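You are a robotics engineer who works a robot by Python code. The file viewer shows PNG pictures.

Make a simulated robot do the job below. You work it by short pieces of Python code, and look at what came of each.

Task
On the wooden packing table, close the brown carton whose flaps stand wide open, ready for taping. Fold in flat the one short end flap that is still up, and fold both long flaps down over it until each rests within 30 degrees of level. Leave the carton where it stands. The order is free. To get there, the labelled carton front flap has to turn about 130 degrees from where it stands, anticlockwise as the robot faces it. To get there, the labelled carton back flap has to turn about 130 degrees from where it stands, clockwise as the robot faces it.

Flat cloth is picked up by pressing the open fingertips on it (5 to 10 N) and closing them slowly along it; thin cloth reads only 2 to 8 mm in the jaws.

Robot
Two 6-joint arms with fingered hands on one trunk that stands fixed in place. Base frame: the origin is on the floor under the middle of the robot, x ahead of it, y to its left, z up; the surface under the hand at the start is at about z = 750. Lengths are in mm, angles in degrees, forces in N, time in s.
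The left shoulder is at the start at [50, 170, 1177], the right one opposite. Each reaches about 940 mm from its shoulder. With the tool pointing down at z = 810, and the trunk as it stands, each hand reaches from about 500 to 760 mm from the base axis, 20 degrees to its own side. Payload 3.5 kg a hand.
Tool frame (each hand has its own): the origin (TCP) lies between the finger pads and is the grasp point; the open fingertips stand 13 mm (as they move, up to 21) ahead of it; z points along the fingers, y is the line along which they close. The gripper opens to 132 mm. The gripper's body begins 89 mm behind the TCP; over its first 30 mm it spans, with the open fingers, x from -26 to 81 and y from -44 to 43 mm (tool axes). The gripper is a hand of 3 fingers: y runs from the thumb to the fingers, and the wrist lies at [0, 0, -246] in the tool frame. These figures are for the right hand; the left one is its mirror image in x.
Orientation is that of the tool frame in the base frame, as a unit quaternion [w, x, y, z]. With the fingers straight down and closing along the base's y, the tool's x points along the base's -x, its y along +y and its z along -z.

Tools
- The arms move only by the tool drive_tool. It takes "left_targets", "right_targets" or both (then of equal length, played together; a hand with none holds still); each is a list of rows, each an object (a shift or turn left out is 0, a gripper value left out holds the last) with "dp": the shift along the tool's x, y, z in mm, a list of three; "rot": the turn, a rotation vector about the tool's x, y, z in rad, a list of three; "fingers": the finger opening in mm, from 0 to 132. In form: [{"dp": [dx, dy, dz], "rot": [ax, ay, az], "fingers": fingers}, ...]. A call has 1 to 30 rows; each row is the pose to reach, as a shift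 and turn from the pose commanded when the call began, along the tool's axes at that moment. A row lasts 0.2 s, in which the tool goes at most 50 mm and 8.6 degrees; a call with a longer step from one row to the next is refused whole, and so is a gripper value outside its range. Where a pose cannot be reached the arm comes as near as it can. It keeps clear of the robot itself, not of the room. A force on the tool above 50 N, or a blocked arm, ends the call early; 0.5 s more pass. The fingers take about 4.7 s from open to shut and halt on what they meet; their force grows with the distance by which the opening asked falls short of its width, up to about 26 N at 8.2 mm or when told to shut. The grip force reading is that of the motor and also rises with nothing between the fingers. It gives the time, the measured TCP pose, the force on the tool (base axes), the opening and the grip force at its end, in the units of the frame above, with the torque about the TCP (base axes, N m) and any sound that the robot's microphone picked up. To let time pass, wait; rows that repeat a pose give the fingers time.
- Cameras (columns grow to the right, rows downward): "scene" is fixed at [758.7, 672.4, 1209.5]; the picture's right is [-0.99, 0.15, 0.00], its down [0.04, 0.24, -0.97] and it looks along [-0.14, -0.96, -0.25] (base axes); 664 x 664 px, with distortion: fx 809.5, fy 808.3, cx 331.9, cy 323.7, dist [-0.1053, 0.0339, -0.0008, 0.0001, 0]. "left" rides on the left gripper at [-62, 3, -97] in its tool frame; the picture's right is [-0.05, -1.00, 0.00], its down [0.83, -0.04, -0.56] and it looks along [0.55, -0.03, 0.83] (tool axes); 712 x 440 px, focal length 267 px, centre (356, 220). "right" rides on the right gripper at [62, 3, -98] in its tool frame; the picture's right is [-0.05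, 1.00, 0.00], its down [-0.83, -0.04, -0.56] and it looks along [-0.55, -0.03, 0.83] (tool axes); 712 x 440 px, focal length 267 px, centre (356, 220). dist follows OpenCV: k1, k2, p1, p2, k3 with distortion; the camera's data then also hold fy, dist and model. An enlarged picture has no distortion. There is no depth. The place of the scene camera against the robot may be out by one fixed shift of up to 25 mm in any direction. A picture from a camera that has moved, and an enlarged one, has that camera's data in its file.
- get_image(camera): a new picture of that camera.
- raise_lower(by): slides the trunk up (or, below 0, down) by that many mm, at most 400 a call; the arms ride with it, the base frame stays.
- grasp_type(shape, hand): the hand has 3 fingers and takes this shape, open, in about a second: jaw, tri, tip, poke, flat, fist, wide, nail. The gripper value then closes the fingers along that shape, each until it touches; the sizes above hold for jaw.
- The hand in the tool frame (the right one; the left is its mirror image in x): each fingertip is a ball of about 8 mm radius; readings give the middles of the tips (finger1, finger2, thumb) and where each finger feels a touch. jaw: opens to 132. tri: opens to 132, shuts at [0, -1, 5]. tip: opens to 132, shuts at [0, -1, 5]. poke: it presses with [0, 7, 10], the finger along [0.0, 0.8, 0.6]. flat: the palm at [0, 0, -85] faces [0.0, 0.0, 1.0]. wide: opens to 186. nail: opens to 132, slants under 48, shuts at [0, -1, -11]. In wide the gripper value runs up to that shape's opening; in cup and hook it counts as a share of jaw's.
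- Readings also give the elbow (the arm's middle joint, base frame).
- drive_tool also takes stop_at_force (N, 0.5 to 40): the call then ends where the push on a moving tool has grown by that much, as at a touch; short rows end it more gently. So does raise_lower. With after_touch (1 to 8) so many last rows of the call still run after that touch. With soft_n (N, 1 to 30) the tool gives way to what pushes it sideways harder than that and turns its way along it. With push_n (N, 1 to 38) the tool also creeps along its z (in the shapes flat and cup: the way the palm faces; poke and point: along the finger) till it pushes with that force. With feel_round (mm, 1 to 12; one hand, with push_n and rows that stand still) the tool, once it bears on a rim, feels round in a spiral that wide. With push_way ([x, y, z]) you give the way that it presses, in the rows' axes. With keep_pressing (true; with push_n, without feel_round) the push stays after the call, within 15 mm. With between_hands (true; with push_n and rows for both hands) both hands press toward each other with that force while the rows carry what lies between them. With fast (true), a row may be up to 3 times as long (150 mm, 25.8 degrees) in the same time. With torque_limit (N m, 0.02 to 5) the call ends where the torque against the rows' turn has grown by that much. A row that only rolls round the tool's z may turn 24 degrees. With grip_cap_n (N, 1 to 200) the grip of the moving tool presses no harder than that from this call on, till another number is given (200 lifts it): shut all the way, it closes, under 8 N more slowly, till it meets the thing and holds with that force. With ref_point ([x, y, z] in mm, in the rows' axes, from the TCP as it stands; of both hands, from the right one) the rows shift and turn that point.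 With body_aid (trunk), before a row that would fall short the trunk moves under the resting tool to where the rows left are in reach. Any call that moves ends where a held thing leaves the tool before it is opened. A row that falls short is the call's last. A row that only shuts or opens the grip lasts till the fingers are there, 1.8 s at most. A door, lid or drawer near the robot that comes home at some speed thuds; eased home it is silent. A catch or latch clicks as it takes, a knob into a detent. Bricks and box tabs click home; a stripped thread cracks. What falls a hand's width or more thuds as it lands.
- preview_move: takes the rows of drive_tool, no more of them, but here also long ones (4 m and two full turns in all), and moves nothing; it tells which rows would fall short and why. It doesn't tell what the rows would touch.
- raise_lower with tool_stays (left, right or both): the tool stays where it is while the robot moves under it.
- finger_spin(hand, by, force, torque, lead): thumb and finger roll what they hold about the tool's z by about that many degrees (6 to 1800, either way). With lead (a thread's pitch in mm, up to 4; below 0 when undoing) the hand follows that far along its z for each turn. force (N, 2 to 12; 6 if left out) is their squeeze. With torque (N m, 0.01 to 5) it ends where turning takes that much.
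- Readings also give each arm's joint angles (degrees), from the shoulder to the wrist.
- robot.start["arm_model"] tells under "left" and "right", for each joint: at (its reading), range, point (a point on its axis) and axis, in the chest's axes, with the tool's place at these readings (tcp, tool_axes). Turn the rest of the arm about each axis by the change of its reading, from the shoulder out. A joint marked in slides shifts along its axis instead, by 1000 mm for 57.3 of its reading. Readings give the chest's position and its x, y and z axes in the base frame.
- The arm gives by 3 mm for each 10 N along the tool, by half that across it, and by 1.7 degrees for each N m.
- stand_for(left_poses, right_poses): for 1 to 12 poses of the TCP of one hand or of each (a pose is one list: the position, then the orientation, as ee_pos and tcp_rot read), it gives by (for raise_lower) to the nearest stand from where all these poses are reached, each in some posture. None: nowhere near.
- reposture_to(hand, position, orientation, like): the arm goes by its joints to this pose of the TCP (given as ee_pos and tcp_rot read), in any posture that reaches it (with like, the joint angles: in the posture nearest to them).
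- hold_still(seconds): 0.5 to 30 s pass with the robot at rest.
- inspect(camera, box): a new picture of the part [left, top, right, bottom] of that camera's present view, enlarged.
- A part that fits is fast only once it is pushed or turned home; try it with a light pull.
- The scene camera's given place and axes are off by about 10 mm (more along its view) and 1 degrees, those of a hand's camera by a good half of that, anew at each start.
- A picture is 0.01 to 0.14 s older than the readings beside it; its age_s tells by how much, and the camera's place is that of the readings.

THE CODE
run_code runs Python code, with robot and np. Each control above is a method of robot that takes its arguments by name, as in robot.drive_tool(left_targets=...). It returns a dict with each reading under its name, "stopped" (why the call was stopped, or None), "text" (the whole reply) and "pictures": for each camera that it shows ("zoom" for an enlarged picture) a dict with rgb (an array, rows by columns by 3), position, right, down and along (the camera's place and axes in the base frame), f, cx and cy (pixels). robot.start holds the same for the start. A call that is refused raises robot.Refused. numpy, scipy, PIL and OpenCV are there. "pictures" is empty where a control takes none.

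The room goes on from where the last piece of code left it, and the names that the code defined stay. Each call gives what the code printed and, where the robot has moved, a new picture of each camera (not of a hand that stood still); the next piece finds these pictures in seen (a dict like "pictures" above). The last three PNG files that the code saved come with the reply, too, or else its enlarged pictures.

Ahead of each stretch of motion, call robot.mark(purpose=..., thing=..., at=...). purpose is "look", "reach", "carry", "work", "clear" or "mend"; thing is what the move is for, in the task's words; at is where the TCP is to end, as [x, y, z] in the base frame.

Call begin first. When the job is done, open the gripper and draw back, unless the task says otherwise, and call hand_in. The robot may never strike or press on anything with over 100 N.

Request:
begin()

```text
The code runs in /workdir/runs/start0.
t: 0.0
left_ee_pos: [572.9, 273.4, 1087.8]
left_tcp_rot: [0.0, 0.0, 1.0, 0.0]
left_ft_force: [0.2, -0.1, -0.2]
left_wrist_torque: [0.02, 0.02, 0.0]
left_width: 131.7
left_finger_force: 0.0
left_shape: jaw
left_fingertips: [[-12.6, 73.6, 4.9], [12.8, 73.7, 4.8], [0.3, -75.0, 3.6]]
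left_joint angles: [11.2, 106.5, 0.0, 7.8, 0.0, -106.5, 78.8]
left_elbow: [479.7, 255.8, 1310.4]
right_ee_pos: [590.1, -189.7, 1098.6]
right_tcp_rot: [0.001, 0.0, 1.0, 0.001]
right_ft_force: [-0.2, 0.1, 0.7]
right_wrist_torque: [0.0, 0.0, 0.0]
right_width: 132.0
right_finger_force: 0.1
right_shape: jaw
right_fingertips: [[12.2, 74.4, 4.7], [-12.6, 74.7, 4.6], [0.6, -74.8, 4.1]]
right_joint angles: [2.2, 107.3, 0.0, 8.3, 0.1, -107.2, -92.1]
right_elbow: [497.0, -186.8, 1313.5]
trunk travel left (down, up): [-662.0, 48.0]
chest position: [0.1, 0.5, 1176.2]
chest axes: [[1.0, -0.0002, -0.0002], [0.0002, 1.0, -0.0001], [0.0002, 0.0001, 1.0]]
at 0 s; pictures: scene, right, left
```

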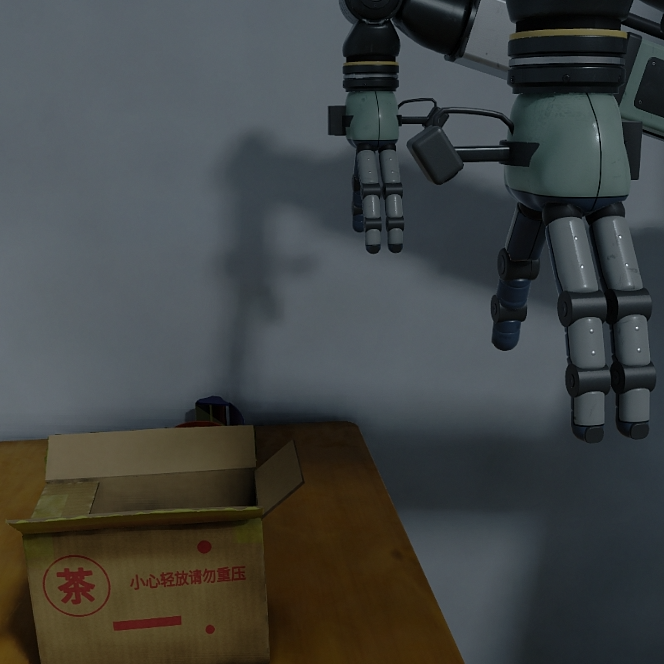

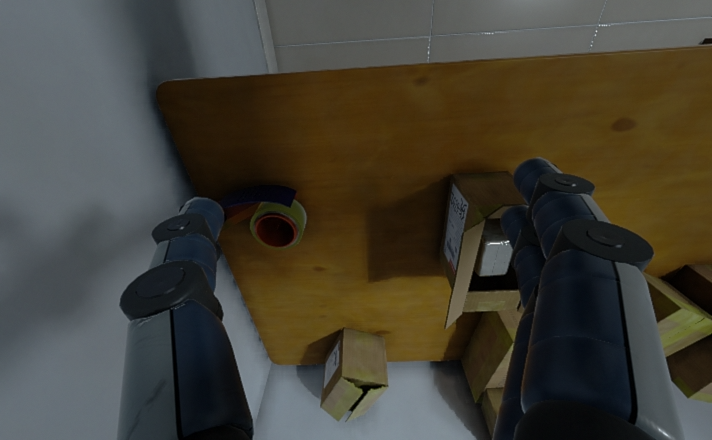

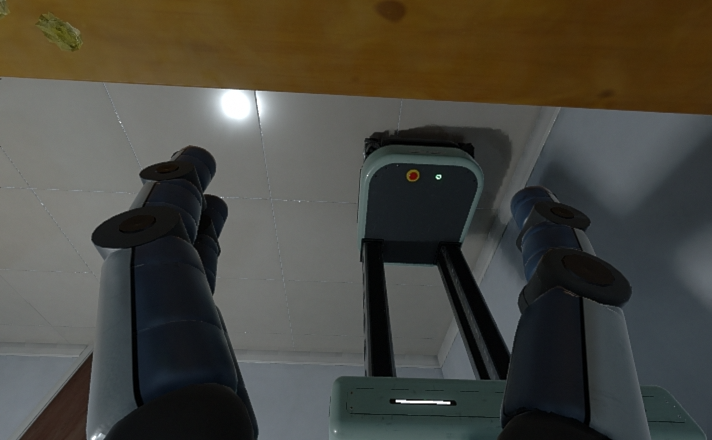

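```python
import json
from PIL import Image
s=robot.start
print(s.keys())
for k,v in s['pictures'].items():
    print(k,{a:(b if a!='rgb' else b.shape) for a,b in v.items()})
print(json.dumps(s['arm_model'],default=lambda o:o.tolist() if hasattr(o,'tolist') else str(o)))
z1=robot.inspect(camera='scene',box=[0,360,330,664])
z2=robot.inspect(camera='right',box=[400,140,600,340])
print({a:(b if a!='rgb' else b.shape) for a,b in z1['pictures']['zoom'].items()})
```

```text
dict_keys(['stopped', 'text', 't', 'left_ee_pos', 'left_tcp_rot', 'left_ft_force', 'left_wrist_torque', 'left_width', 'left_finger_force', 'left_shape', 'left_fingertips', 'left_joint angles', 'left_elbow', 'right_ee_pos', 'right_tcp_rot', 'right_ft_force', 'right_wrist_torque', 'right_width', 'right_finger_force', 'right_shape', 'right_fingertips', 'right_joint angles', 'right_elbow', 'trunk travel left (down, up)', 'chest position', 'chest axes', 'pictures', 'arm_model'])
scene {'position': array([ 758.7,  672.4, 1209.5]), 'right': array([-0.9894,  0.1452,  0.    ]), 'down': array([ 0.0359,  0.2449, -0.9689]), 'along': array([-0.1406, -0.9586, -0.2475]), 'f': 809.5, 'cx': 331.9, 'cy': 323.7, 'fy': 808.3, 'dist': array([-1.053e-01,  3.390e-02, -8.000e-04,  1.000e-04,  0.000e+00]), 'model': 'radial', 'age_s': 0.108, 'rgb': (664, 664, 3)}
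right {'position': array([ 526.5, -188.4, 1194.9]), 'right': array([0.055 , 0.9985, 0.0018]), 'down': array([ 0.8297, -0.0467,  0.5562]), 'along': array([ 0.5555, -0.0291, -0.831 ]), 'f': 266.8, 'cx': 356.0, 'cy': 220.0, 'age_s': 0.087, 'rgb': (440, 712, 3)}
left {'position': array([ 634.9,  276.4, 1185.4]), 'right': array([ 5.100e-02, -9.987e-01, -9.000e-04]), 'down': array([-0.8308, -0.0429,  0.5549]), 'along': array([-0.5542, -0.0277, -0.8319]), 'f': 266.8, 'cx': 356.0, 'cy': 220.0, 'age_s': 0.107, 'rgb': (440, 712, 3)}
{"left": {"at": [11.15, 106.47, 0.01, 7.79, 0.0, -106.47, 78.83], "range": [[-107.0, 107.0], [38.0, 138.0], [0.0, 0.0], [0.0, 16.0], [-164.0, 164.0], [-115.0, 115.0], [-172.0, 172.0]], "point": [[49.8, 169.9, -129.3], [49.8, 169.9, 0.7], [332.0, 225.5, 85.8], [478.7, 254.4, 130.0], [478.7, 254.4, 130.0], [572.8, 273.0, 158.4], [572.8, 273.0, 93.4]], "axis": [[-0.0002, -0.0001, 1.0], [0.1934, -0.9811, -0.0001], [0.0, 0.0, 0.0], [0.9408, 0.1854, 0.2836], [-0.9408, -0.1854, -0.2836], [0.1934, -0.9811, -0.0001], [-0.0002, -0.0001, 1.0]], "slides": [false, false, false, true, false, false, false], "tcp": [572.8, 273.0, -87.9], "tool_axes": [[-1.0, 0.0002, -0.0002], [0.0002, 1.0, 0.0001], [0.0002, 0.0001, -1.0]]}, "right": {"at": [2.18, 107.28, 0.0, 8.32, 0.09, -107.19, -92.13], "range": [[-107.0, 107.0], [38.0, 138.0], [0.0, 0.0], [0.0, 16.0], [-164.0, 164.0], [-115.0, 115.0], [-172.0, 172.0]], "point": [[49.8, -170.1, -129.3], [49.8, -170.1, 0.7], [336.0, -181.0, 89.9], [493.7, -187.0, 139.0], [493.7, -187.0, 139.0], [589.1, -190.7, 168.7], [589.2, -190.6, 103.7]], "axis": [[0.0002, 0.0001, -1.0], [-0.038, -0.9993, -0.0001], [0.0, 0.0, 0.0], [0.9541, -0.0363, 0.2972], [0.9541, -0.0363, 0.2972], [-0.0375, -0.9993, -0.0017], [0.0019, 0.0016, -1.0]], "slides":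 [false, false, false, true, false, false, false], "tcp": [589.5, -190.3, -77.7], "tool_axes": [[-1.0, 0.0005, -0.0019], [0.0005, 1.0, 0.0016], [0.0019, 0.0016, -1.0]]}}
{'position': array([ 758.7,  672.4, 1209.5]), 'right': array([-0.9894,  0.1452,  0.    ]), 'down': array([ 0.0359,  0.2449, -0.9689]), 'along': array([-0.1406, -0.9586, -0.2475]), 'f': 1570.8, 'cx': 667.6, 'cy': -27.9, 'age_s': 0.108, 'rgb': (664, 664, 3)}
at 0 s; pictures: 002_zoom.png, 003_zoom.png
```

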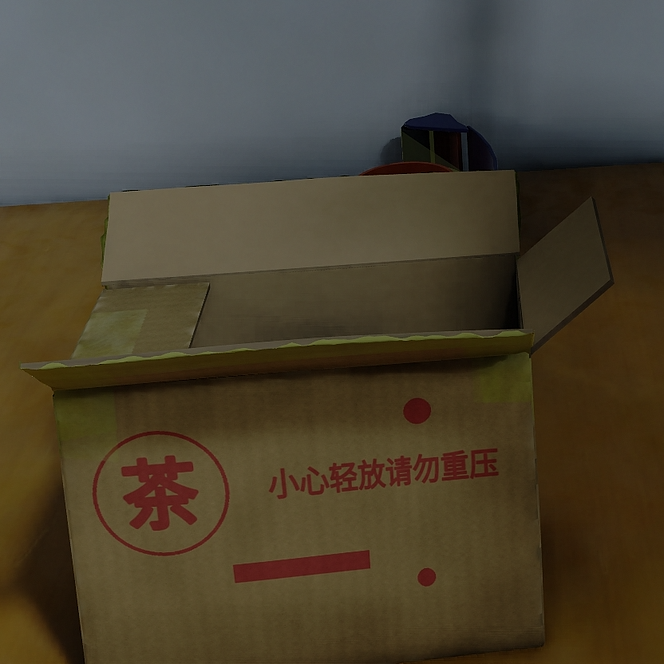

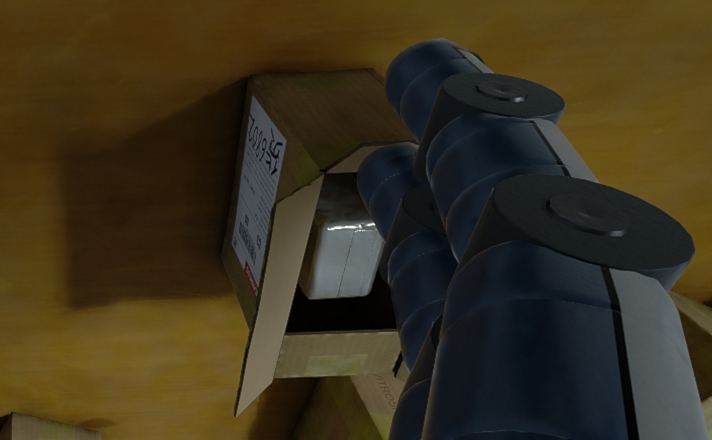

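```python
A=z1['pictures']['zoom'];B=z2['pictures']['zoom']
def ray(c,u,v):
    d=c['along']+c['right']*(u-c['cx'])/c['f']+c['down']*(v-c['cy'])/c.get('fy',c['f'])
    return np.array(c['position']),d/np.linalg.norm(d)
def tri(*rs):
    M=np.zeros((3,3));b=np.zeros(3)
    for p,d in rs:
        P=np.eye(3)-np.outer(d,d);M+=P;b+=P@p
    x=np.linalg.solve(M,b)
    return x,[np.linalg.norm(np.cross(x-p,d)) for p,d in rs]
def onz(c,u,v,z):
    p,d=ray(c,u,v);return p+d*(z-p[2])/d[2]
np.set_printoptions(precision=1,suppress=True)
for n,a,b in [('R hinge near',(519,253),(324,174)),('R hinge far',(103,284),(274,378)),('R tip near',(515,170),(277,203)),('R tip far',(109,193),(236,417)),('fold edge R',(209,283),(284,334))]:
    print(n,tri(ray(A,*a),ray(B,*b)))
print(onz(A,545,645,750),onz(B,249,75,750),onz(B,222,255,750),onz(B,375,69,750))
z3=robot.inspect(camera='scene',box=[200,410,320,530])
z4=robot.inspect(camera='scene',box=[0,420,120,540])
z5=robot.inspect(camera='right',box=[430,160,540,335])
for i,z in enumerate([z3,z4,z5]):
    im=z['pictures']['zoom']['rgb'].astype(float)
    Image.fromarray((255*(im/255)**0.6).astype('uint8')).save(f'g{i}.png')
```

```text
R hinge near (array([731.1, -24.5, 895.6]), [np.float64(3.2863333106752535), np.float64(3.286333310675506)])
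R hinge far (array([922.4, -23.6, 895.6]), [np.float64(5.112355410299188), np.float64(5.112355410298967)])
R tip near (array([730.3, -62.4, 923.2]), [np.float64(3.373973860599537), np.float64(3.3739738605996945)])
R tip far (array([924.6, -61.6, 925.9]), [np.float64(5.885788074878825), np.float64(5.885788074878831)])
fold edge R (array([875.3, -22.8, 892.7]), [np.float64(4.826913180734149), np.float64(4.826913180734132)])
[725.4  72.5 750. ] [734.2 -27.1 750. ] [929.4 -26.1 750. ] [734.6  74.6 750. ]
at 0 s; pictures: g0.png, g1.png, g2.png
```

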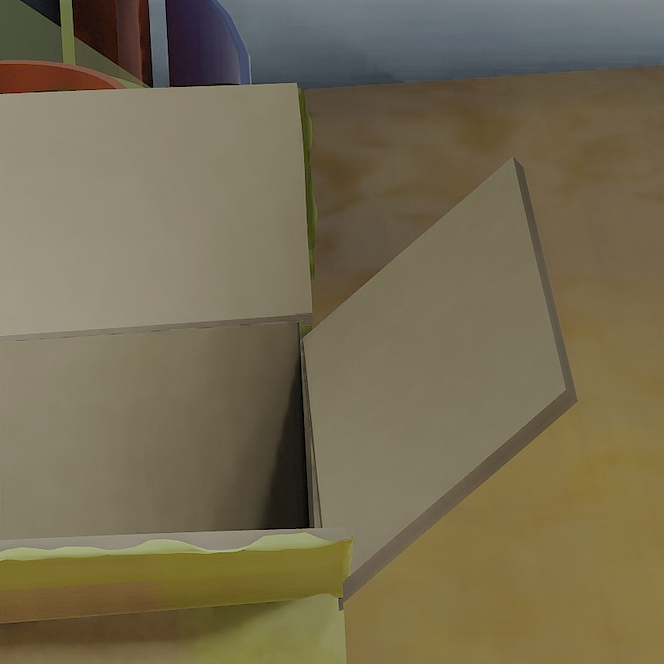

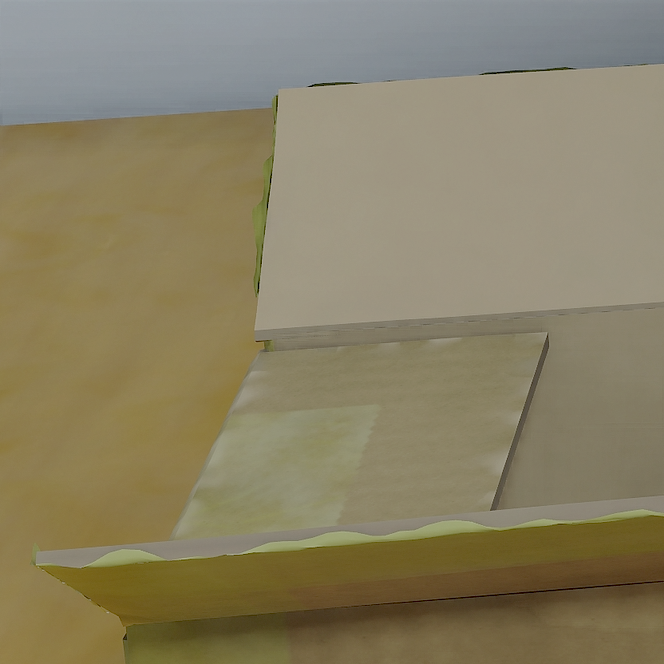

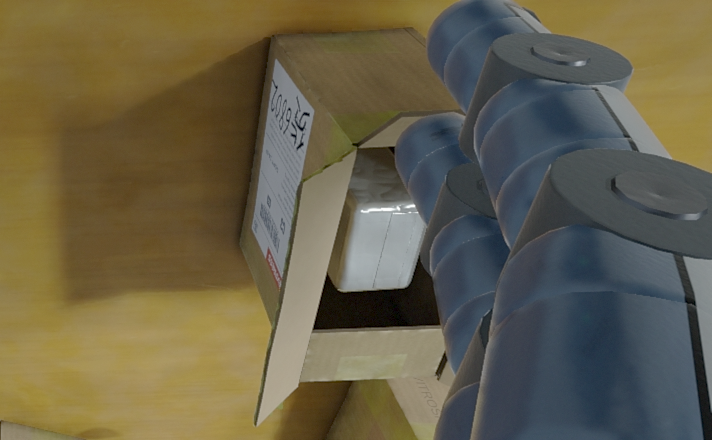

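```python
import cv2
from scipy.spatial.transform import Rotation as Rot, Slerp
def Rq(q): return Rot.from_quat([q[1],q[2],q[3],q[0]]).as_matrix()
def qR(R):
    q=Rot.from_matrix(R).as_quat();return [q[3],q[0],q[1],q[2]]
def proj(c,P):
    d=np.array(P,float)-c['position'];z=d@c['along'];x=d@c['right']/z;y=d@c['down']/z
    if 'dist' in c and c['dist'] is not None:
        k1,k2,p1,p2,k3=c['dist'];r2=x*x+y*y;f=1+k1*r2+k2*r2*r2
        x,y=x*f+2*p1*x*y+p2*(r2+2*x*x),y*f+p1*(r2+2*y*y)+2*p2*x*y
    return np.array([c['cx']+c['f']*x,c['cy']+c.get('fy',c['f'])*y]),z
def tips(r,h): return np.array(r[h+'_ee_pos'])+np.array(r[h+'_fingertips'])@Rq(r[h+'_tcp_rot']).T
def gam(c,g=0.6): return np.ascontiguousarray((255*(c['rgb']/255.)**g).astype('uint8'))
for i,(h,box) in enumerate([('right',[320,160,430,270]),('left',[470,260,664,454])]):
    c=robot.inspect(camera='scene',box=box)['pictures']['zoom'];im=gam(c)
    for P in tips(s,h):
        uv,z=proj(c,P);cv2.circle(im,tuple(int(a) for a in uv),int(8*c['f']/z),(255,0,0),1)
    Image.fromarray(im).save(f'g{i}.png')
def ony(c,u,v,y):
    p,d=ray(c,u,v);return p+d*(y-p[1])/d[1]
print('L hinge',onz(A,530,352,894),onz(A,53,391,894))
print('L tip',onz(A,531,331,928),onz(A,21,365,928))
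print('end tip',ony(A,593,197,-22),ony(A,612,283,71))
R0=np.diag([-1.,1,-1])
def ori(yaw,tilt): return Rot.from_euler('z',yaw,degrees=True).as_matrix()@Rot.from_euler('y',-tilt,degrees=True).as_matrix()@R0
print(np.round(ori(-50,50)*100))
print(robot.stand_for(left_poses=[[820,160,915]+qR(ori(-50,50)),[820,40,915]+qR(ori(-50,45))],right_poses=[[640,24,915]+qR(ori(0,50)),[820,-100,915]+qR(ori(50,50))]))
```

```text
L hinge [729.1  75.2 894. ] [918.4  79.9 894. ]
L tip [730.9 122.9 928. ] [917.1 122.4 928. ]
end tip [692.7 -22.  921.3] [694.   71.  920.9]
[[-41.  77.  49.]
 [ 49.  64. -59.]
 [-77.   0. -64.]]
{'stopped': None, 'text': 'by: None', 'by': None, 'pictures': {}}
at 0 s; pictures: scene, g0.png, g1.png
```

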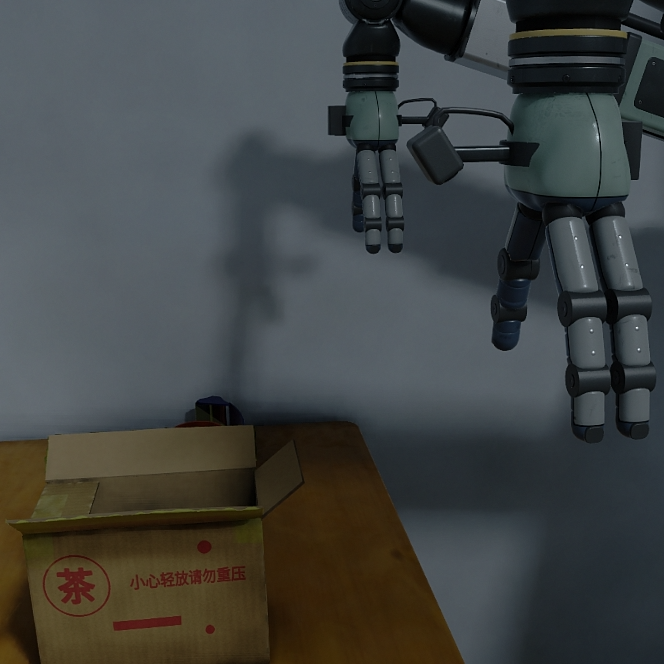

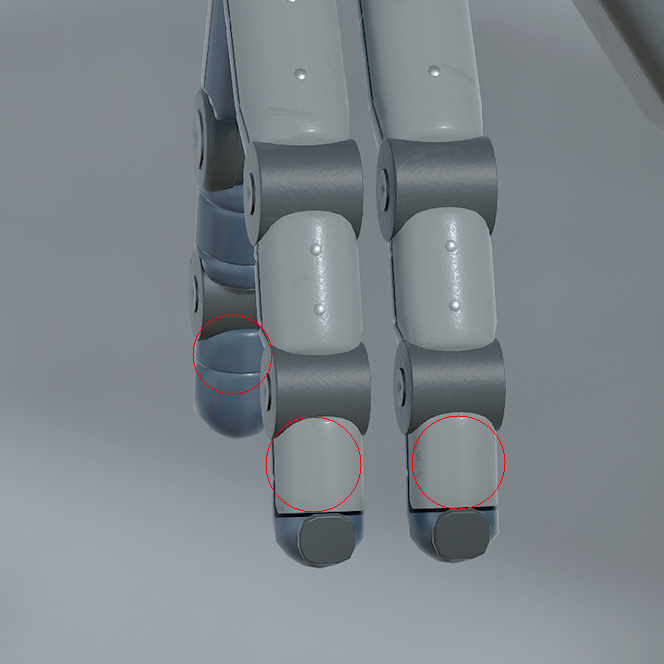

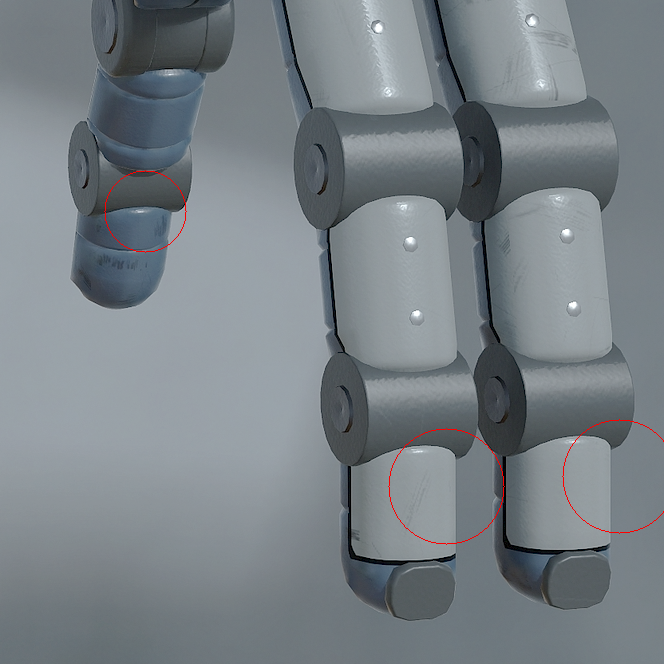

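```python
from scipy.optimize import least_squares
AM=s['arm_model'];CH=np.array(s['chest position'])
def fk(h,q,ch=None):
    m=AM[h];R=np.eye(3);t=np.zeros(3)
    for i in range(7):
        d=q[i]-m['at'][i];a=np.array(m['axis'][i]);p=np.array(m['point'][i])
        if m['slides'][i]: Ri=np.eye(3);ti=a*d*1000/57.3
        else: Ri=Rot.from_rotvec(a*np.radians(d)).as_matrix();ti=p-Ri@p
        t=R@ti+t;R=R@Ri
    return R@np.array(m['tcp'])+t+(CH if ch is None else ch),R@np.array(m['tool_axes']).T
def ik(h,P,R,q0=None):
    q0=np.array(AM[h]['at'] if q0 is None else q0,float)
    def f(q):
        p,r=fk(h,q);return np.r_[p-P,200*Rot.from_matrix(r@R.T).as_rotvec(),1e-3*(q-q0)]
    return least_squares(f,q0).x
for h,P,o in [('left',[820,160,915],(-50,50)),('left',[820,40,915],(-50,45)),('right',[640,24,915],(0,50)),('right',[820,-100,915],(50,50)),('right',[770,24,885],(0,25))]:
    print(h,P,o,ik(h,P,ori(*o)),robot.stand_for(**{h+'_poses':[P+qR(ori(*o))]})['by'])
C1=robot.inspect(camera='scene',box=[320,160,430,270])['pictures']['zoom']
C2=robot.inspect(camera='scene',box=[470,260,664,454])['pictures']['zoom']
Z3,Z4,Z5=[z['pictures']['zoom'] for z in (z3,z4,z5)]
def adj(c,x):
    R=Rot.from_rotvec(np.radians(x[3:6])).as_matrix();d=dict(c)
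    d['position']=c['position']+x[:3]
    for k in('right','down','along'): d[k]=R@c[k]
    return d
tr,tl=tips(s,'right'),tips(s,'left')
known=[(C1,tr[1],(318,524)),(C1,tr[0],(453,519)),(C1,tr[2],(236,399)),(C2,tl[0],(398,560)),(C2,tl[1],(553,550)),(C2,tl[2],(119,266))]
def cart(b):
    x0,y0,zt,yaw,L,W,zb,F,aR,aL,aE=b
    R=Rot.from_euler('z',yaw,degrees=True).as_matrix();o=np.array([x0,y0,zt]);T=lambda *p:o+R@np.array(p,float)
    c=lambda a:np.cos(np.radians(a));sn=lambda a:np.sin(np.radians(a))
    return dict(Rhn=T(0,-W/2+2,1),Rhf=T(L,-W/2+2,1),Rtn=T(0,-W/2+2+F*c(aR),1+F*sn(aR)),Rtf=T(L,-W/2+2+F*c(aR),1+F*sn(aR)),
      Lhn=T(0,W/2,-1),Lhf=T(L,W/2,-1),Ltn=T(0,W/2-2-F*c(aL),1+F*sn(aL)),Ltf=T(L,W/2-2-F*c(aL),1+F*sn(aL)),
      Rbn=T(0,-W/2,zb-zt),Rbf=T(L,-W/2,zb-zt),Lbn=T(0,W/2,zb-zt),
      EtR=T(2+F*c(aE),-W/2+3,-2+F*sn(aE)),EtL=T(2+F*c(aE),W/2-3,-2+F*sn(aE)))
obsS=[(Z3,'Rhn',(311,314)),(Z3,'Rtn',(297,83)),(Z3,'Lhn',(343,596)),(Z3,'Ltn',(352,528)),(Z3,'EtR',(514,157)),(Z3,'EtL',(566,389)),
 (Z4,'Rhf',(255,331)),(Z4,'Rtf',(278,89)),(Z4,'Lhf',(123,626)),(Z4,'Ltf',(36,551)),(A,'Lbn',(545,646))]
obsR=[(Z5,'Rhn',(357,149)),(Z5,'Rhf',(299,383)),(Z5,'Rtn',(304,182)),(Z5,'Rtf',(257,426)),(Z5,'Rbn',(272,35)),(Z5,'Rbf',(239,243)),(Z5,'Lbn',(413,27))]
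def res(x):
    K=cart(x[12:]);r=[]
    for c,P,uv in known:
        p,z=proj(adj(c,x[:6]),P);r+=list((p-uv)*z/c['f'])
    for o,xx in((obsS,x[:6]),(obsR,x[6:12])):
        for c,k,uv in o:
            p,z=proj(adj(c,xx),K[k]);r+=list((p-uv)*z/c['f'])
    return np.r_[r,x[:3]/12,x[3:6]/0.8,x[6:9]/4,x[9:12]/0.4,(x[18]-750)/5]
x0=np.r_[np.zeros(12),731,24,895,0,194,100,750,49,135,135,135]
sol=least_squares(res,x0);print(sol.x,sol.fun);print(np.sqrt(np.diag(np.linalg.inv(sol.jac.T@sol.jac))))
print(cart(sol.x[12:]))
```

```text
left [820, 160, 915] (-50, 50) [ 11.7  81.1   0.   14.4  49.4 -62.7  11.9] None
left [820, 40, 915] (-50, 45) [  0.3  82.4   0.   14.   40.3 -57.2  24.9] -100.0
right [640, 24, 915] (0, 50) [-25.8  76.9  -0.    2.1 -35.3 -35.2 -42.7] 0.0
right [820, -100, 915] (50, 50) [   6.6   81.     0.    13.8   48.3  -58.9 -164.4] -100.0
right [770, 24, 885] (0, 25) [-17.5  83.9   0.   13.1  -8.4 -60.2 -69.9] 0.0
[ -7.3   9.3  17.6   0.3  -0.6   0.5  -1.6  -0.7   3.    0.1   0.2  -0.
 729.4  21.6 899.8   0.2 196.7  99.5 753.5  47.9 142.1 142.5 139.7] [-1.2 -0.1  0.3  0.   0.5  0.2 -0.9 -0.1  1.2 -0.2  0.1 -0.3  0.6  0.5
  0.2 -0.9  0.6  0.4  0.3 -0.7 -0.8 -0.1  0.1  0.8 -0.3 -0.   0.3  0.
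 -0.1 -0.1  0.4  0.7 -1.3 -0.2  0.6 -0.7 -0.2  1.1  0.5  1.1 -1.  -0.8
 -0.7 -0.3  1.  -0.1 -0.2 -0.3 -0.6  0.8  1.5  0.4 -0.7  0.7 -0.4 -0.2
  0.7  0.2  0.5 -0.1  0.7]
[3.8 4.3 3.  0.2 0.2 0.2 2.1 3.7 2.2 0.3 0.2 0.3 1.7 3.4 1.8 0.3 1.5 1.1
 2.8 0.7 1.  1.1 1.2]
{'Rhn': array([729.6, -26.2, 900.8]), 'Rhf': array([926.4, -25.4, 900.8]), 'Rtn': array([729.8, -64. , 930.3]), 'Rtf': array([926.5, -63.2, 930.3]), 'Lhn': array([729.3,  71.3, 898.8]), 'Lhf': array([926. ,  72.1, 898.8]), 'Ltn': array([729.1, 107.3, 930. ]), 'Ltf': array([925.8, 108.1, 930. ]), 'Rbn': array([729.6, -28.2, 753.5]), 'Rbf': array([926.4, -27.4, 753.5]), 'Lbn': array([729.3,  71.3, 753.5]), 'EtR': array([695. , -25.3, 928.8]), 'EtL': array([694.7,  68.2, 928.8])}
at 0 s; pictures: scene, 016_zoom.png, 017_zoom.png
```

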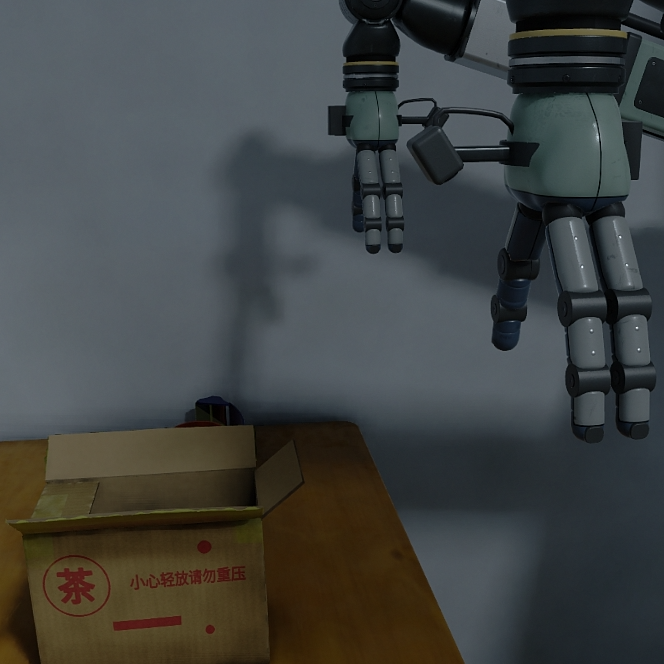

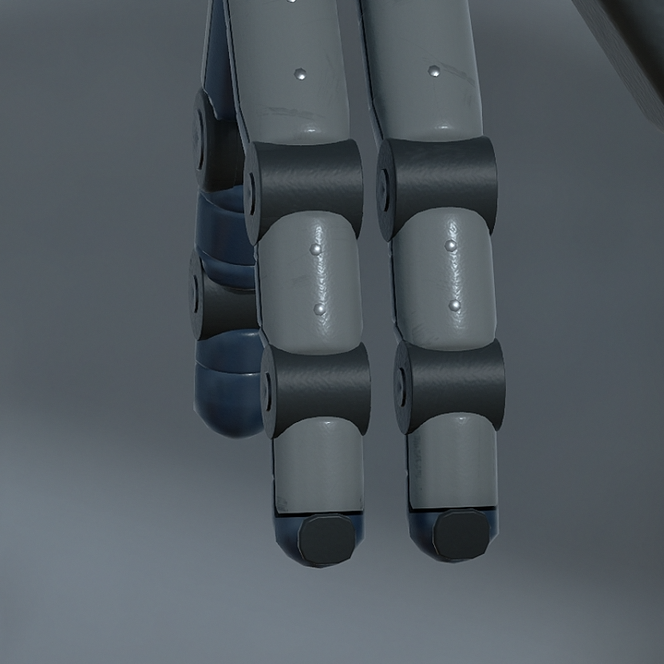

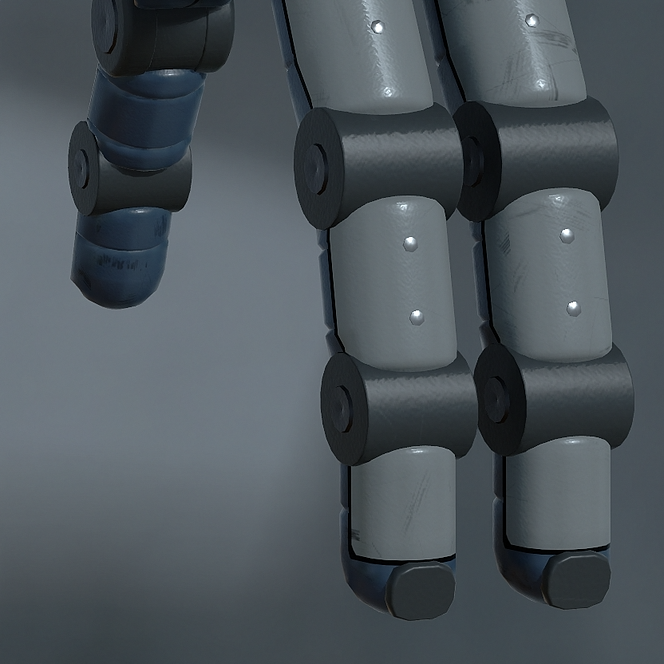

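```python
cal=sol.x.copy()
cmd={h:(np.array(s[h+'_ee_pos'],float),Rq(s[h+'_tcp_rot'])) for h in('left','right')}
def rows(h,poses,fingers=None):
    p0,R0_=cmd[h];out=[]
    for p,R in poses:
        d={'dp':(R0_.T@(np.array(p,float)-p0)).tolist(),'rot':Rot.from_matrix(R0_.T@R).as_rotvec().tolist()}
        if fingers is not None:d['fingers']=fingers
        out.append(d)
    return out
def bez(h,pts,R1,n,ease=True,start=None):
    p0,Ra=cmd[h] if start is None else start
    P=[p0]+[np.array(p,float) for p in pts];sl=Slerp([0,1],Rot.from_matrix([Ra,R1]));out=[]
    for i in range(1,n+1):
        t=i/n
        if ease:t=t*t*(3-2*t)
        Q=P
        while len(Q)>1:Q=[a*(1-t)+b*t for a,b in zip(Q,Q[1:])]
        out.append((Q[0],sl(t).as_matrix()))
    return out
def go(left=None,right=None,fingers=None,**kw):
    global last
    a={}
    if left:a['left_targets']=rows('left',left,fingers)
    if right:a['right_targets']=rows('right',right,fingers)
    r=robot.drive_tool(**a,**kw);last=r
    for h,p in(('left',left),('right',right)):
        if p: cmd[h]=(np.array(p[-1][0],float),p[-1][1]) if not r['stopped'] else (np.array(r[h+'_ee_pos'],float),Rq(r[h+'_tcp_rot']))
    print(r['text']);return r
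print(robot.preview_move(left_targets=rows('left',[([805,150,915],ori(-45,50))]*3+[([805,80,945],ori(-45,50)),([805,45,915],ori(-45,45))]),
  right_targets=rows('right',[([655,22,915],ori(0,50)),([765,22,890],ori(0,25)),([805,-100,915],ori(45,50)),([805,-35,945],ori(45,50)),([805,0,915],ori(45,45))]))['text'])
```

```text
every row is in reach
left fingertips at the last pose, as now bent (base frame): [[866.0, 88.0, 921.0], [854.0, 100.0, 904.0], [754.0, -10.0, 913.0]]
right fingertips at the last pose, as now bent (base frame): [[749.0, 48.0, 903.0], [761.0, 60.0, 920.0], [860.0, -52.0, 912.0]]
at 0 s; pictures: scene
```

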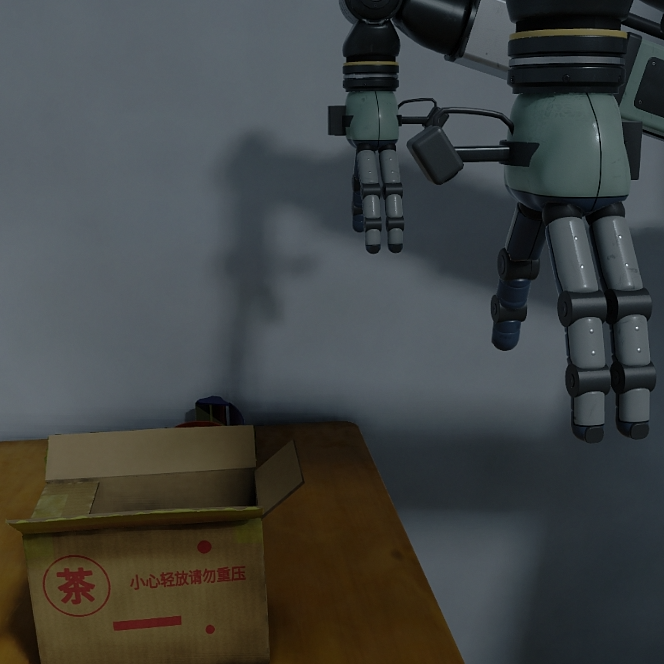

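```python
robot.mark(purpose='reach',thing='short end flap of the carton',at=[660,22,915])
r=go(left=bez('left',[[740,250,990],[805,155,920]],ori(-45,50),25),right=bez('right',[[600,0,960],[660,22,915]],ori(0,50),25),fingers=4)
```

```text
t: 6.5
left_ee_pos: [805.4, 155.2, 922.7]
left_tcp_rot: [0.389, 0.347, 0.838, -0.16]
left_ft_force: [-0.7, -0.7, -0.7]
left_wrist_torque: [-0.03, 0.0, 0.01]
left_width: 10.7
left_finger_force: 0.0
left_shape: jaw
left_fingertips: [[-12.7, 10.2, 5.6], [11.8, 9.9, 5.0], [-0.1, -19.2, 4.5]]
left_joint angles: [10.6, 81.4, 0.0, 12.6, 47.6, -58.4, 16.7]
left_elbow: [576.0, 265.8, 1099.1]
right_ee_pos: [659.6, 21.9, 914.9]
right_tcp_rot: [0.422, 0.0, 0.907, -0.003]
right_ft_force: [-0.6, 0.5, 0.4]
right_wrist_torque: [-0.01, -0.04, 0.02]
right_width: 4.0
right_finger_force: 0.1
right_shape: jaw
right_fingertips: [[12.1, 9.5, 4.4], [-11.3, 9.9, 5.2], [-0.3, -10.9, 3.8]]
right_joint angles: [-24.5, 77.5, 0.0, 3.1, -33.7, -35.1, -45.2]
right_elbow: [379.4, -19.9, 1097.8]
left joints allow a turn about the tool's z of: [190.0, -150.0]
right joints allow a turn about the tool's z of: [210.0, -120.0]
trunk travel left (down, up): [-662.0, 48.0]
chest position: [0.2, 0.8, 1176.2]
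chest axes: [[1.0, 0.0, -0.0002], [0.0, 1.0, -0.0003], [0.0002, 0.0003, 1.0]]
at 6 s; pictures: scene, right, left
```

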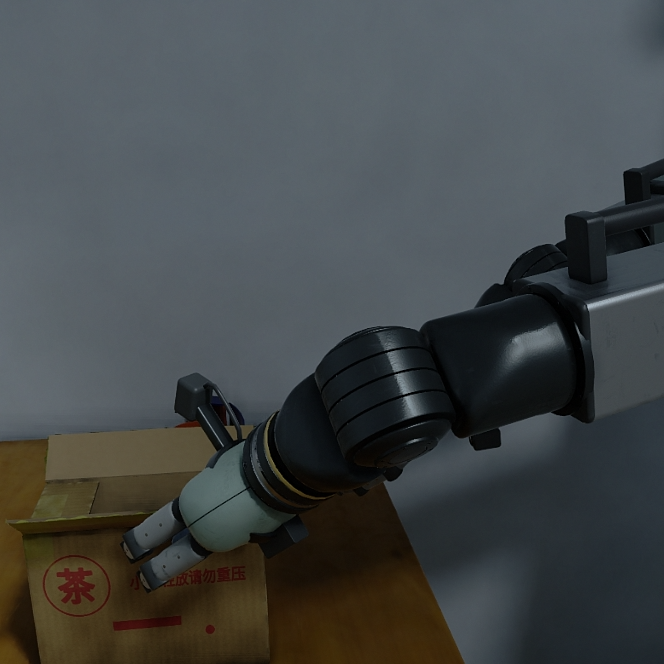

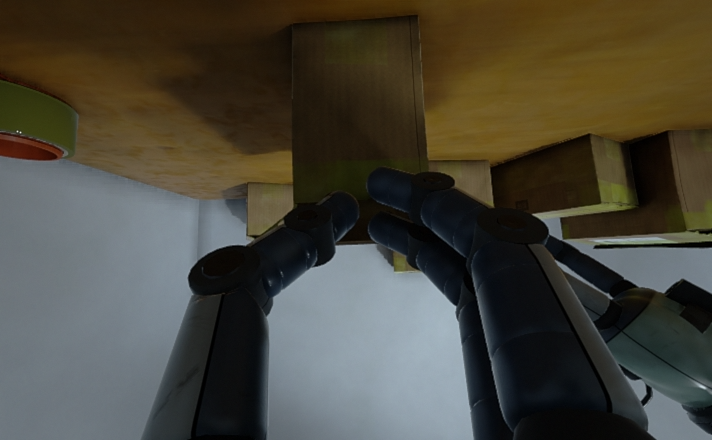

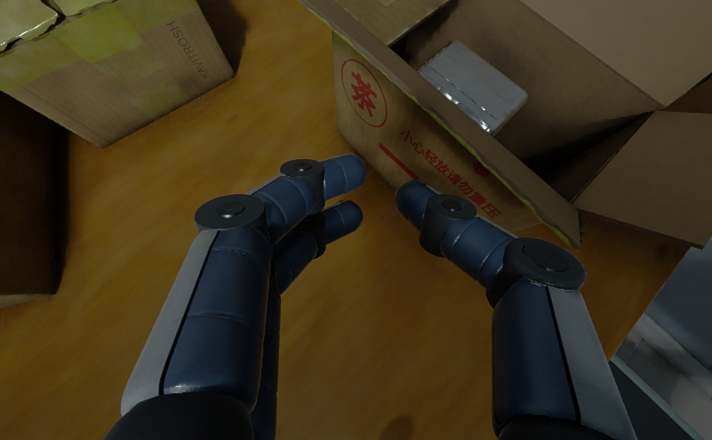

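```python
P1=dict(seen)
K=cart(cal[12:])
E=[('Rhn','Rhf'),('Rhn','Rtn'),('Rtn','Rtf'),('Rtf','Rhf'),('Lhn','Lhf'),('Lhn','Ltn'),('Ltn','Ltf'),('Ltf','Lhf'),('Rbn','Lbn'),('Rbn','Rhn'),('Lbn','Lhn'),('EtR','EtL'),('Rhn','Lhn')]
def overlay(c,K,name,sc=2):
    im=cv2.resize(gam(c,0.5),None,fx=sc,fy=sc,interpolation=cv2.INTER_CUBIC)
    for k,P in K.items():
        uv,z=proj(c,P)
        if z>0:cv2.circle(im,tuple(int(a*sc) for a in uv),3,(255,0,0),1)
    Image.fromarray(im).save(name)
overlay(adj(P1['right'],np.zeros(6)),K,'g0.png');overlay(P1['left'],K,'g1.png')
for h in('left','right'):print(h,{k:proj(P1[h],P)[0]*2 for k,P in K.items()},[proj(P1[h],P)[0]*2 for P in tips(r,h)])
```

```text
left {'Rhn': array([1313.,  242.]), 'Rhf': array([842. , -98.7]), 'Rtn': array([1505.3,   90.9]), 'Rtf': array([ 942.9, -258.7]), 'Lhn': array([1128.7,  454.3]), 'Lhf': array([643.4,  35.5]), 'Ltn': array([1151. ,  534.4]), 'Ltf': array([529.8, -16.7]), 'Rbn': array([1025.9,  403.5]), 'Rbf': array([781.4, 188.7]), 'Lbn': array([913.1, 523.1]), 'EtR': array([1566.7,  262.7]), 'EtL': array([1391.8,  528.2])} [array([665. , 362.7]), array([665.9, 458.2]), array([795.3, 421.9])]
right {'Rhn': array([581.4, 416.6]), 'Rhf': array([658.4, 458.7]), 'Rtn': array([475.1, 504.3]), 'Rtf': array([606.8, 501.8]), 'Lhn': array([858.9, 399.4]), 'Lhf': array([794.2, 450.7]), 'Ltn': array([972.2, 485.5]), 'Ltf': array([847.9, 492.7]), 'Rbn': array([573.1,  38.6]), 'Rbf': array([650.9, 263.3]), 'Lbn': array([833.4,  21.3]), 'EtR': array([551.3, 495.3]), 'EtL': array([884.5, 483. ])} [array([753.4, 360.3]), array([755.8, 449. ]), array([663.1, 416.4])]
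at 6 s; pictures: g0.png, g1.png
```

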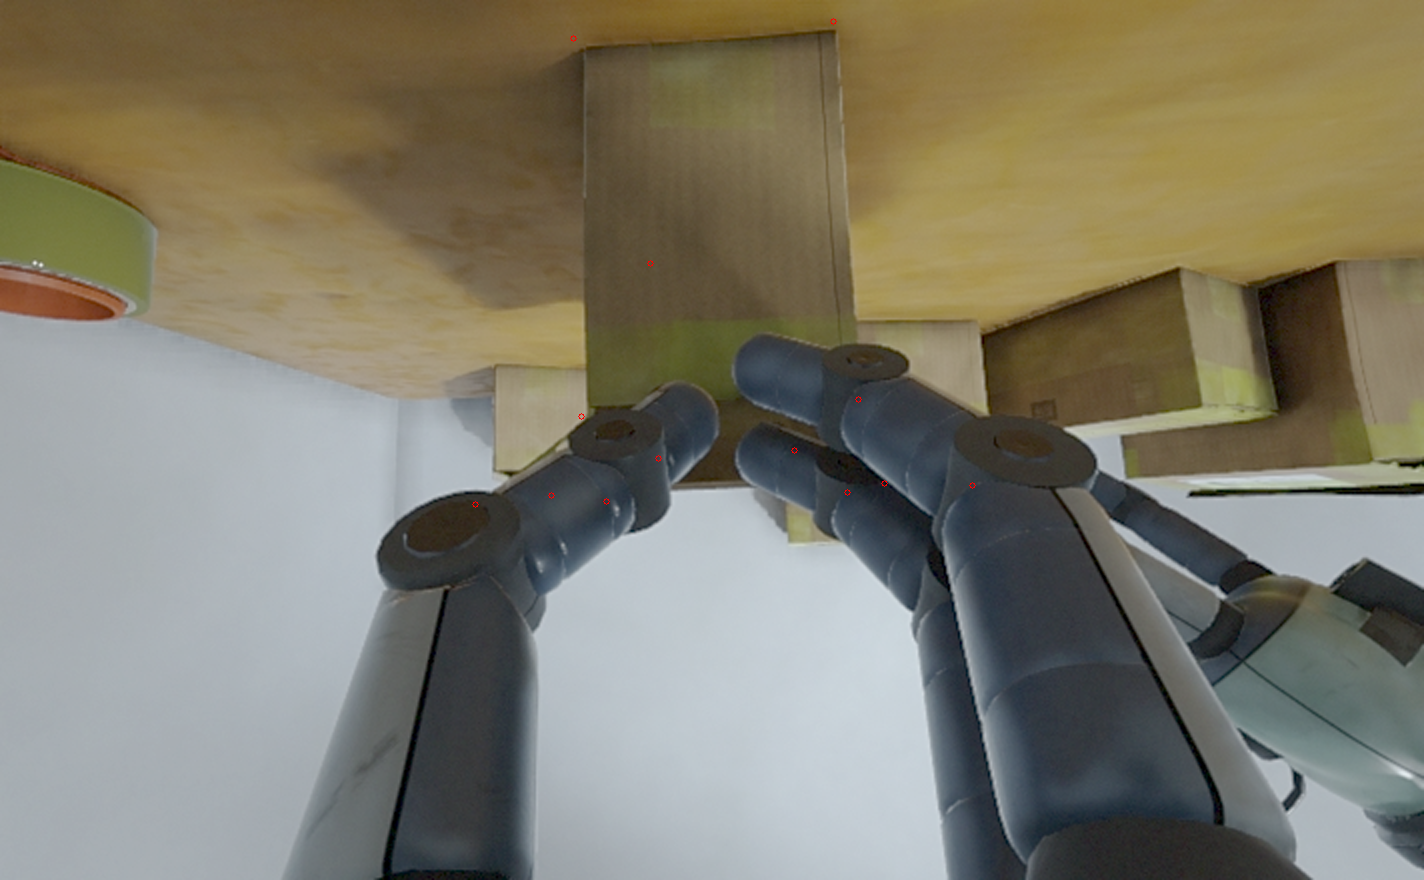

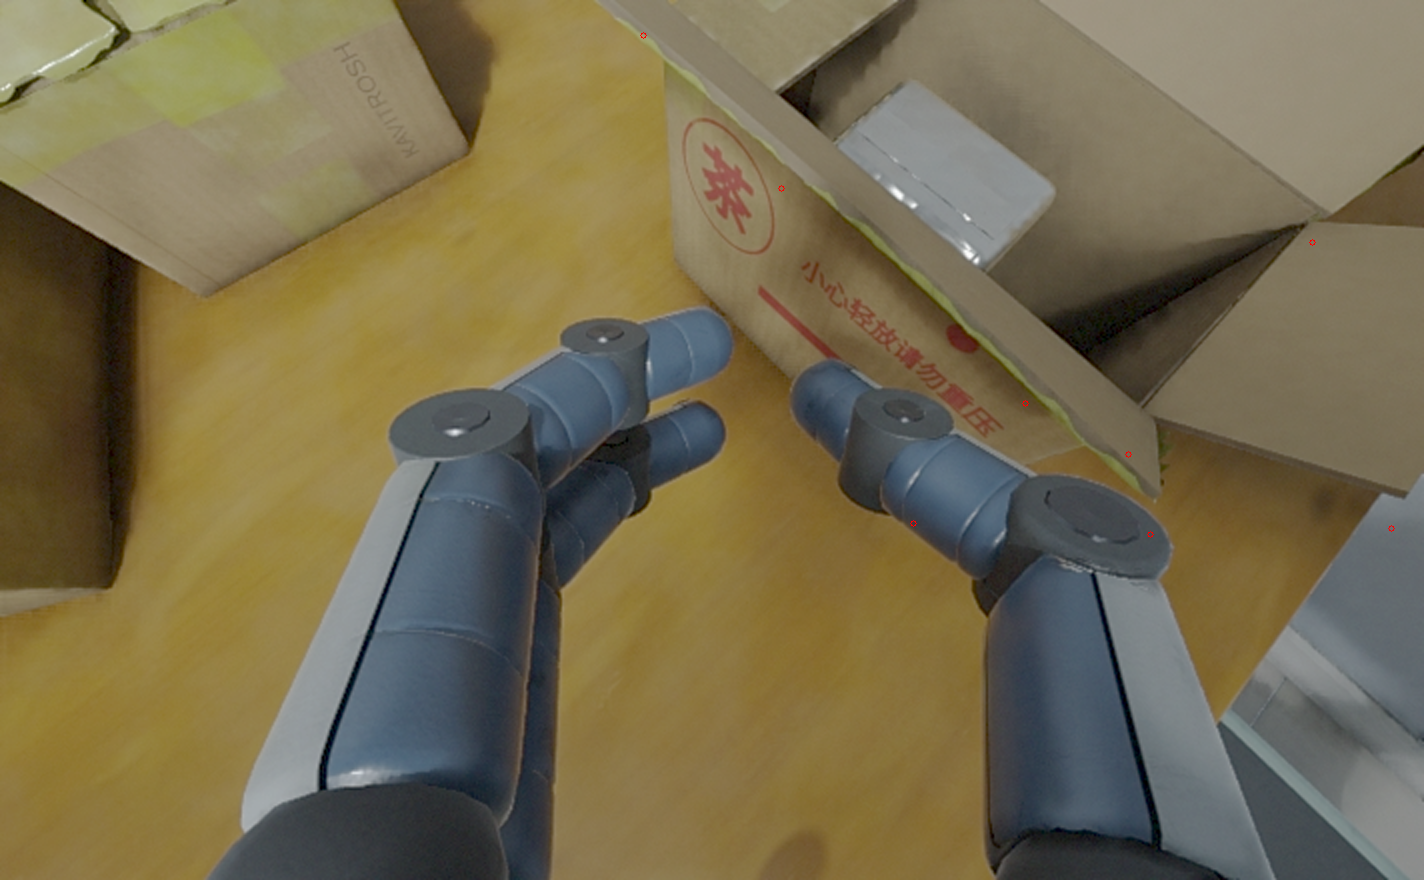

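```python
def adjh(c,x,Rt): return adj(c,np.r_[Rt@x[:3],Rt@x[3:6]])
r1=r
RtR0=Rq(s['right_tcp_rot']);RtR=Rq(r1['right_tcp_rot']);RtL=Rq(r1['left_tcp_rot'])
def res2(x):
    K=cart(x[18:]);K['Lbf']=K['Lbn']+K['Rbf']-K['Rbn'];out=[]
    def add(c,P,uv,w=1):
        p,z=proj(c,P);out.extend(w*(p-np.array(uv))*z/c['f'])
    for c,P,uv in known:add(adj(c,x[:6]),P,uv)
    for c,k,uv in obsS:add(adj(c,x[:6]),K[k],uv)
    for c,k,uv in obsR:add(adjh(c,x[6:12],RtR0),K[k],uv)
    c=adjh(P1['right'],x[6:12],RtR)
    for P,uv in [(K['Rbn'],(585,48)),(K['Lbn'],(835,30))]+list(zip(tips(r1,'right'),[(768,368),(767,455),(686,415)])):add(c,P,np.array(uv)/2)
    c=adjh(P1['left'],x[12:18],RtL)
    for P,uv in [(K['Rhn'],(1328,214)),(K['Ltn'],(1160,490)),(K['Lhf'],(665,60)),(K['EtL'],(1410,488)),(K['Lbf'],(675,258))]+list(zip(tips(r1,'left'),[(699,341),(696,432),(823,395)])):add(c,P,np.array(uv)/2)
    return np.r_[out,x[:3]/12,x[3:6]/0.8,x[6:9]/4,x[9:12]/0.5,x[12:15]/4,x[15:18]/0.5,(x[24]-750)/5]
sol2=least_squares(res2,np.r_[cal[:6],np.zeros(12),cal[12:]]);cal2=sol2.x
print(cal2[:18],cal2[18:],sol2.fun,np.sqrt(np.diag(np.linalg.inv(sol2.jac.T@sol2.jac)))[18:],sep='\n')
```

```text
[-7.7  8.9 15.8  0.3 -0.3  0.6  1.9 -4.5 -2.1 -0.3  0.2 -0.3 -1.   5.
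 -7.7 -0.1  1.2  1.6]
[728.2  20.8 897.5   0.6 196.9  99.7 754.7  49.2 141.3 141.8 138.1]
[-1.  -0.2  0.6  0.1  0.9  0.3 -1.1 -0.3  1.  -0.3 -0.  -0.4  0.4  1.7
  0.  -1.1  0.9  1.6  1.  -0.4 -0.8 -0.4  0.5  0.3 -0.8  0.7 -0.2 -0.7
 -0.1  0.6  0.4  0.5 -1.8 -2.   0.2 -1.7 -0.3 -0.4  0.3  0.9 -0.9 -1.2
 -0.5  0.5  1.3  1.2  0.2  0.3 -1.7 -0.   1.4  0.5  0.3 -0.5  0.7 -0.7
 -1.3  1.2 -2.1  0.3  1.3  2.  -0.8 -8.5 -1.5 -0.4  3.3  6.1 -0.4  0.2
  0.4  0.3 -0.5  0.1 -0.6  0.7  1.3  0.4 -0.4  0.8  0.5 -1.1 -0.5 -0.7
  0.5 -0.5 -0.3  1.2 -1.9 -0.2  2.5  3.2  0.9]
[0.8 0.8 1.  0.2 0.9 0.7 1.5 0.5 1.  0.9 1. ]
at 6 s; pictures: none, as the robot has not moved
```

```python
TIP=np.array([[12,9.7,4.8],[-12,9.7,4.8],[0,-11,4]])
def flap_pose(H,inw,a,rho,R,gap=9.5):
    a=np.radians(a);inw=np.array(inw,float);up=np.array([0,0,1.])
    u=np.cos(a)*inw+np.sin(a)*up;n=-np.sin(a)*inw+np.cos(a)*up
    d=gap-((TIP@R.T)@n).min()
    return np.array(H,float)+rho*u+d*n,R
HE=[730.5,21,895]
aa=np.linspace(135,-4,16)
path=[(np.array([668,21.5,914.]),ori(0,50)),(np.array([677,21,912.]),ori(0,50))]
for a in aa:
    path.append(flap_pose(HE,[1,0,0],a,np.interp(a,[-25,0,45,90,135],[38,38,31,32,41]),ori(0,np.interp(a,[-25,0,45,90,135],[27,30,40,47,50]))))
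print(np.array([p for p,_ in path]))
robot.mark(purpose='work',thing='short end flap of the carton',at=path[-1][0].tolist())
r=go(right=path,stop_at_force=6)
```

```text
[[668.   21.5 914. ]
 [677.   21.  912. ]
 [686.   21.  908.5]
 [689.5  21.  913.8]
 [693.8  21.  918.4]
 [698.8  21.  922.3]
 [704.3  21.  925.3]
 [710.2  21.  927.5]
 [716.5  21.  929.9]
 [723.3  21.  931.2]
 [730.2  21.  931.1]
 [737.   21.  929.6]
 [743.7  21.  927.2]
 [749.8  21.  925.7]
 [755.2  21.  924. ]
 [760.6  21.  921.3]
 [765.8  21.  917.4]
 [769.8  21.  912.4]]
t: 12.2
left_ee_pos: [805.4, 155.2, 922.7]
left_tcp_rot: [0.389, 0.347, 0.838, -0.16]
left_ft_force: [-0.8, 0.1, 0.0]
left_wrist_torque: [-0.02, -0.03, 0.0]
left_width: 4.1
left_finger_force: 0.1
left_shape: jaw
left_fingertips: [[-12.7, 10.2, 5.6], [11.8, 9.9, 5.0], [0.2, -11.6, 3.9]]
left_joint angles: [10.6, 81.4, 0.0, 12.6, 47.6, -58.4, 16.7]
left_elbow: [571.3, 268.3, 1097.8]
right_ee_pos: [766.9, 20.1, 916.3]
right_tcp_rot: [0.263, 0.0, 0.965, -0.001]
right_ft_force: [0.9, -0.4, 2.7]
right_wrist_torque: [0.06, 0.01, 0.0]
right_width: 4.2
right_finger_force: 0.0
right_shape: jaw
right_fingertips: [[11.7, 9.4, 5.1], [-11.3, 9.9, 5.2], [-0.3, -10.9, 3.8]]
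right_touch: [[16.3, 8.2, 14.1], -, -]
right_joint angles: [-17.8, 85.6, 0.0, 11.7, -10.7, -56.8, -68.6]
right_elbow: [545.6, -9.3, 1139.7]
right joints allow a turn about the tool's z of: [240.0, -100.0]
trunk travel left (down, up): [-662.0, 48.0]
chest position: [0.1, 0.8, 1176.2]
chest axes: [[1.0, 0.0, -0.0001], [0.0, 1.0, -0.0003], [0.0001, 0.0003, 1.0]]
heard: thud
stopped in row 18 (right hand): the force on the tool changed by as much as was asked; the commanded pose now lies on the row's line, as far along as the tool got
at 12 s; pictures: scene, right, left
```

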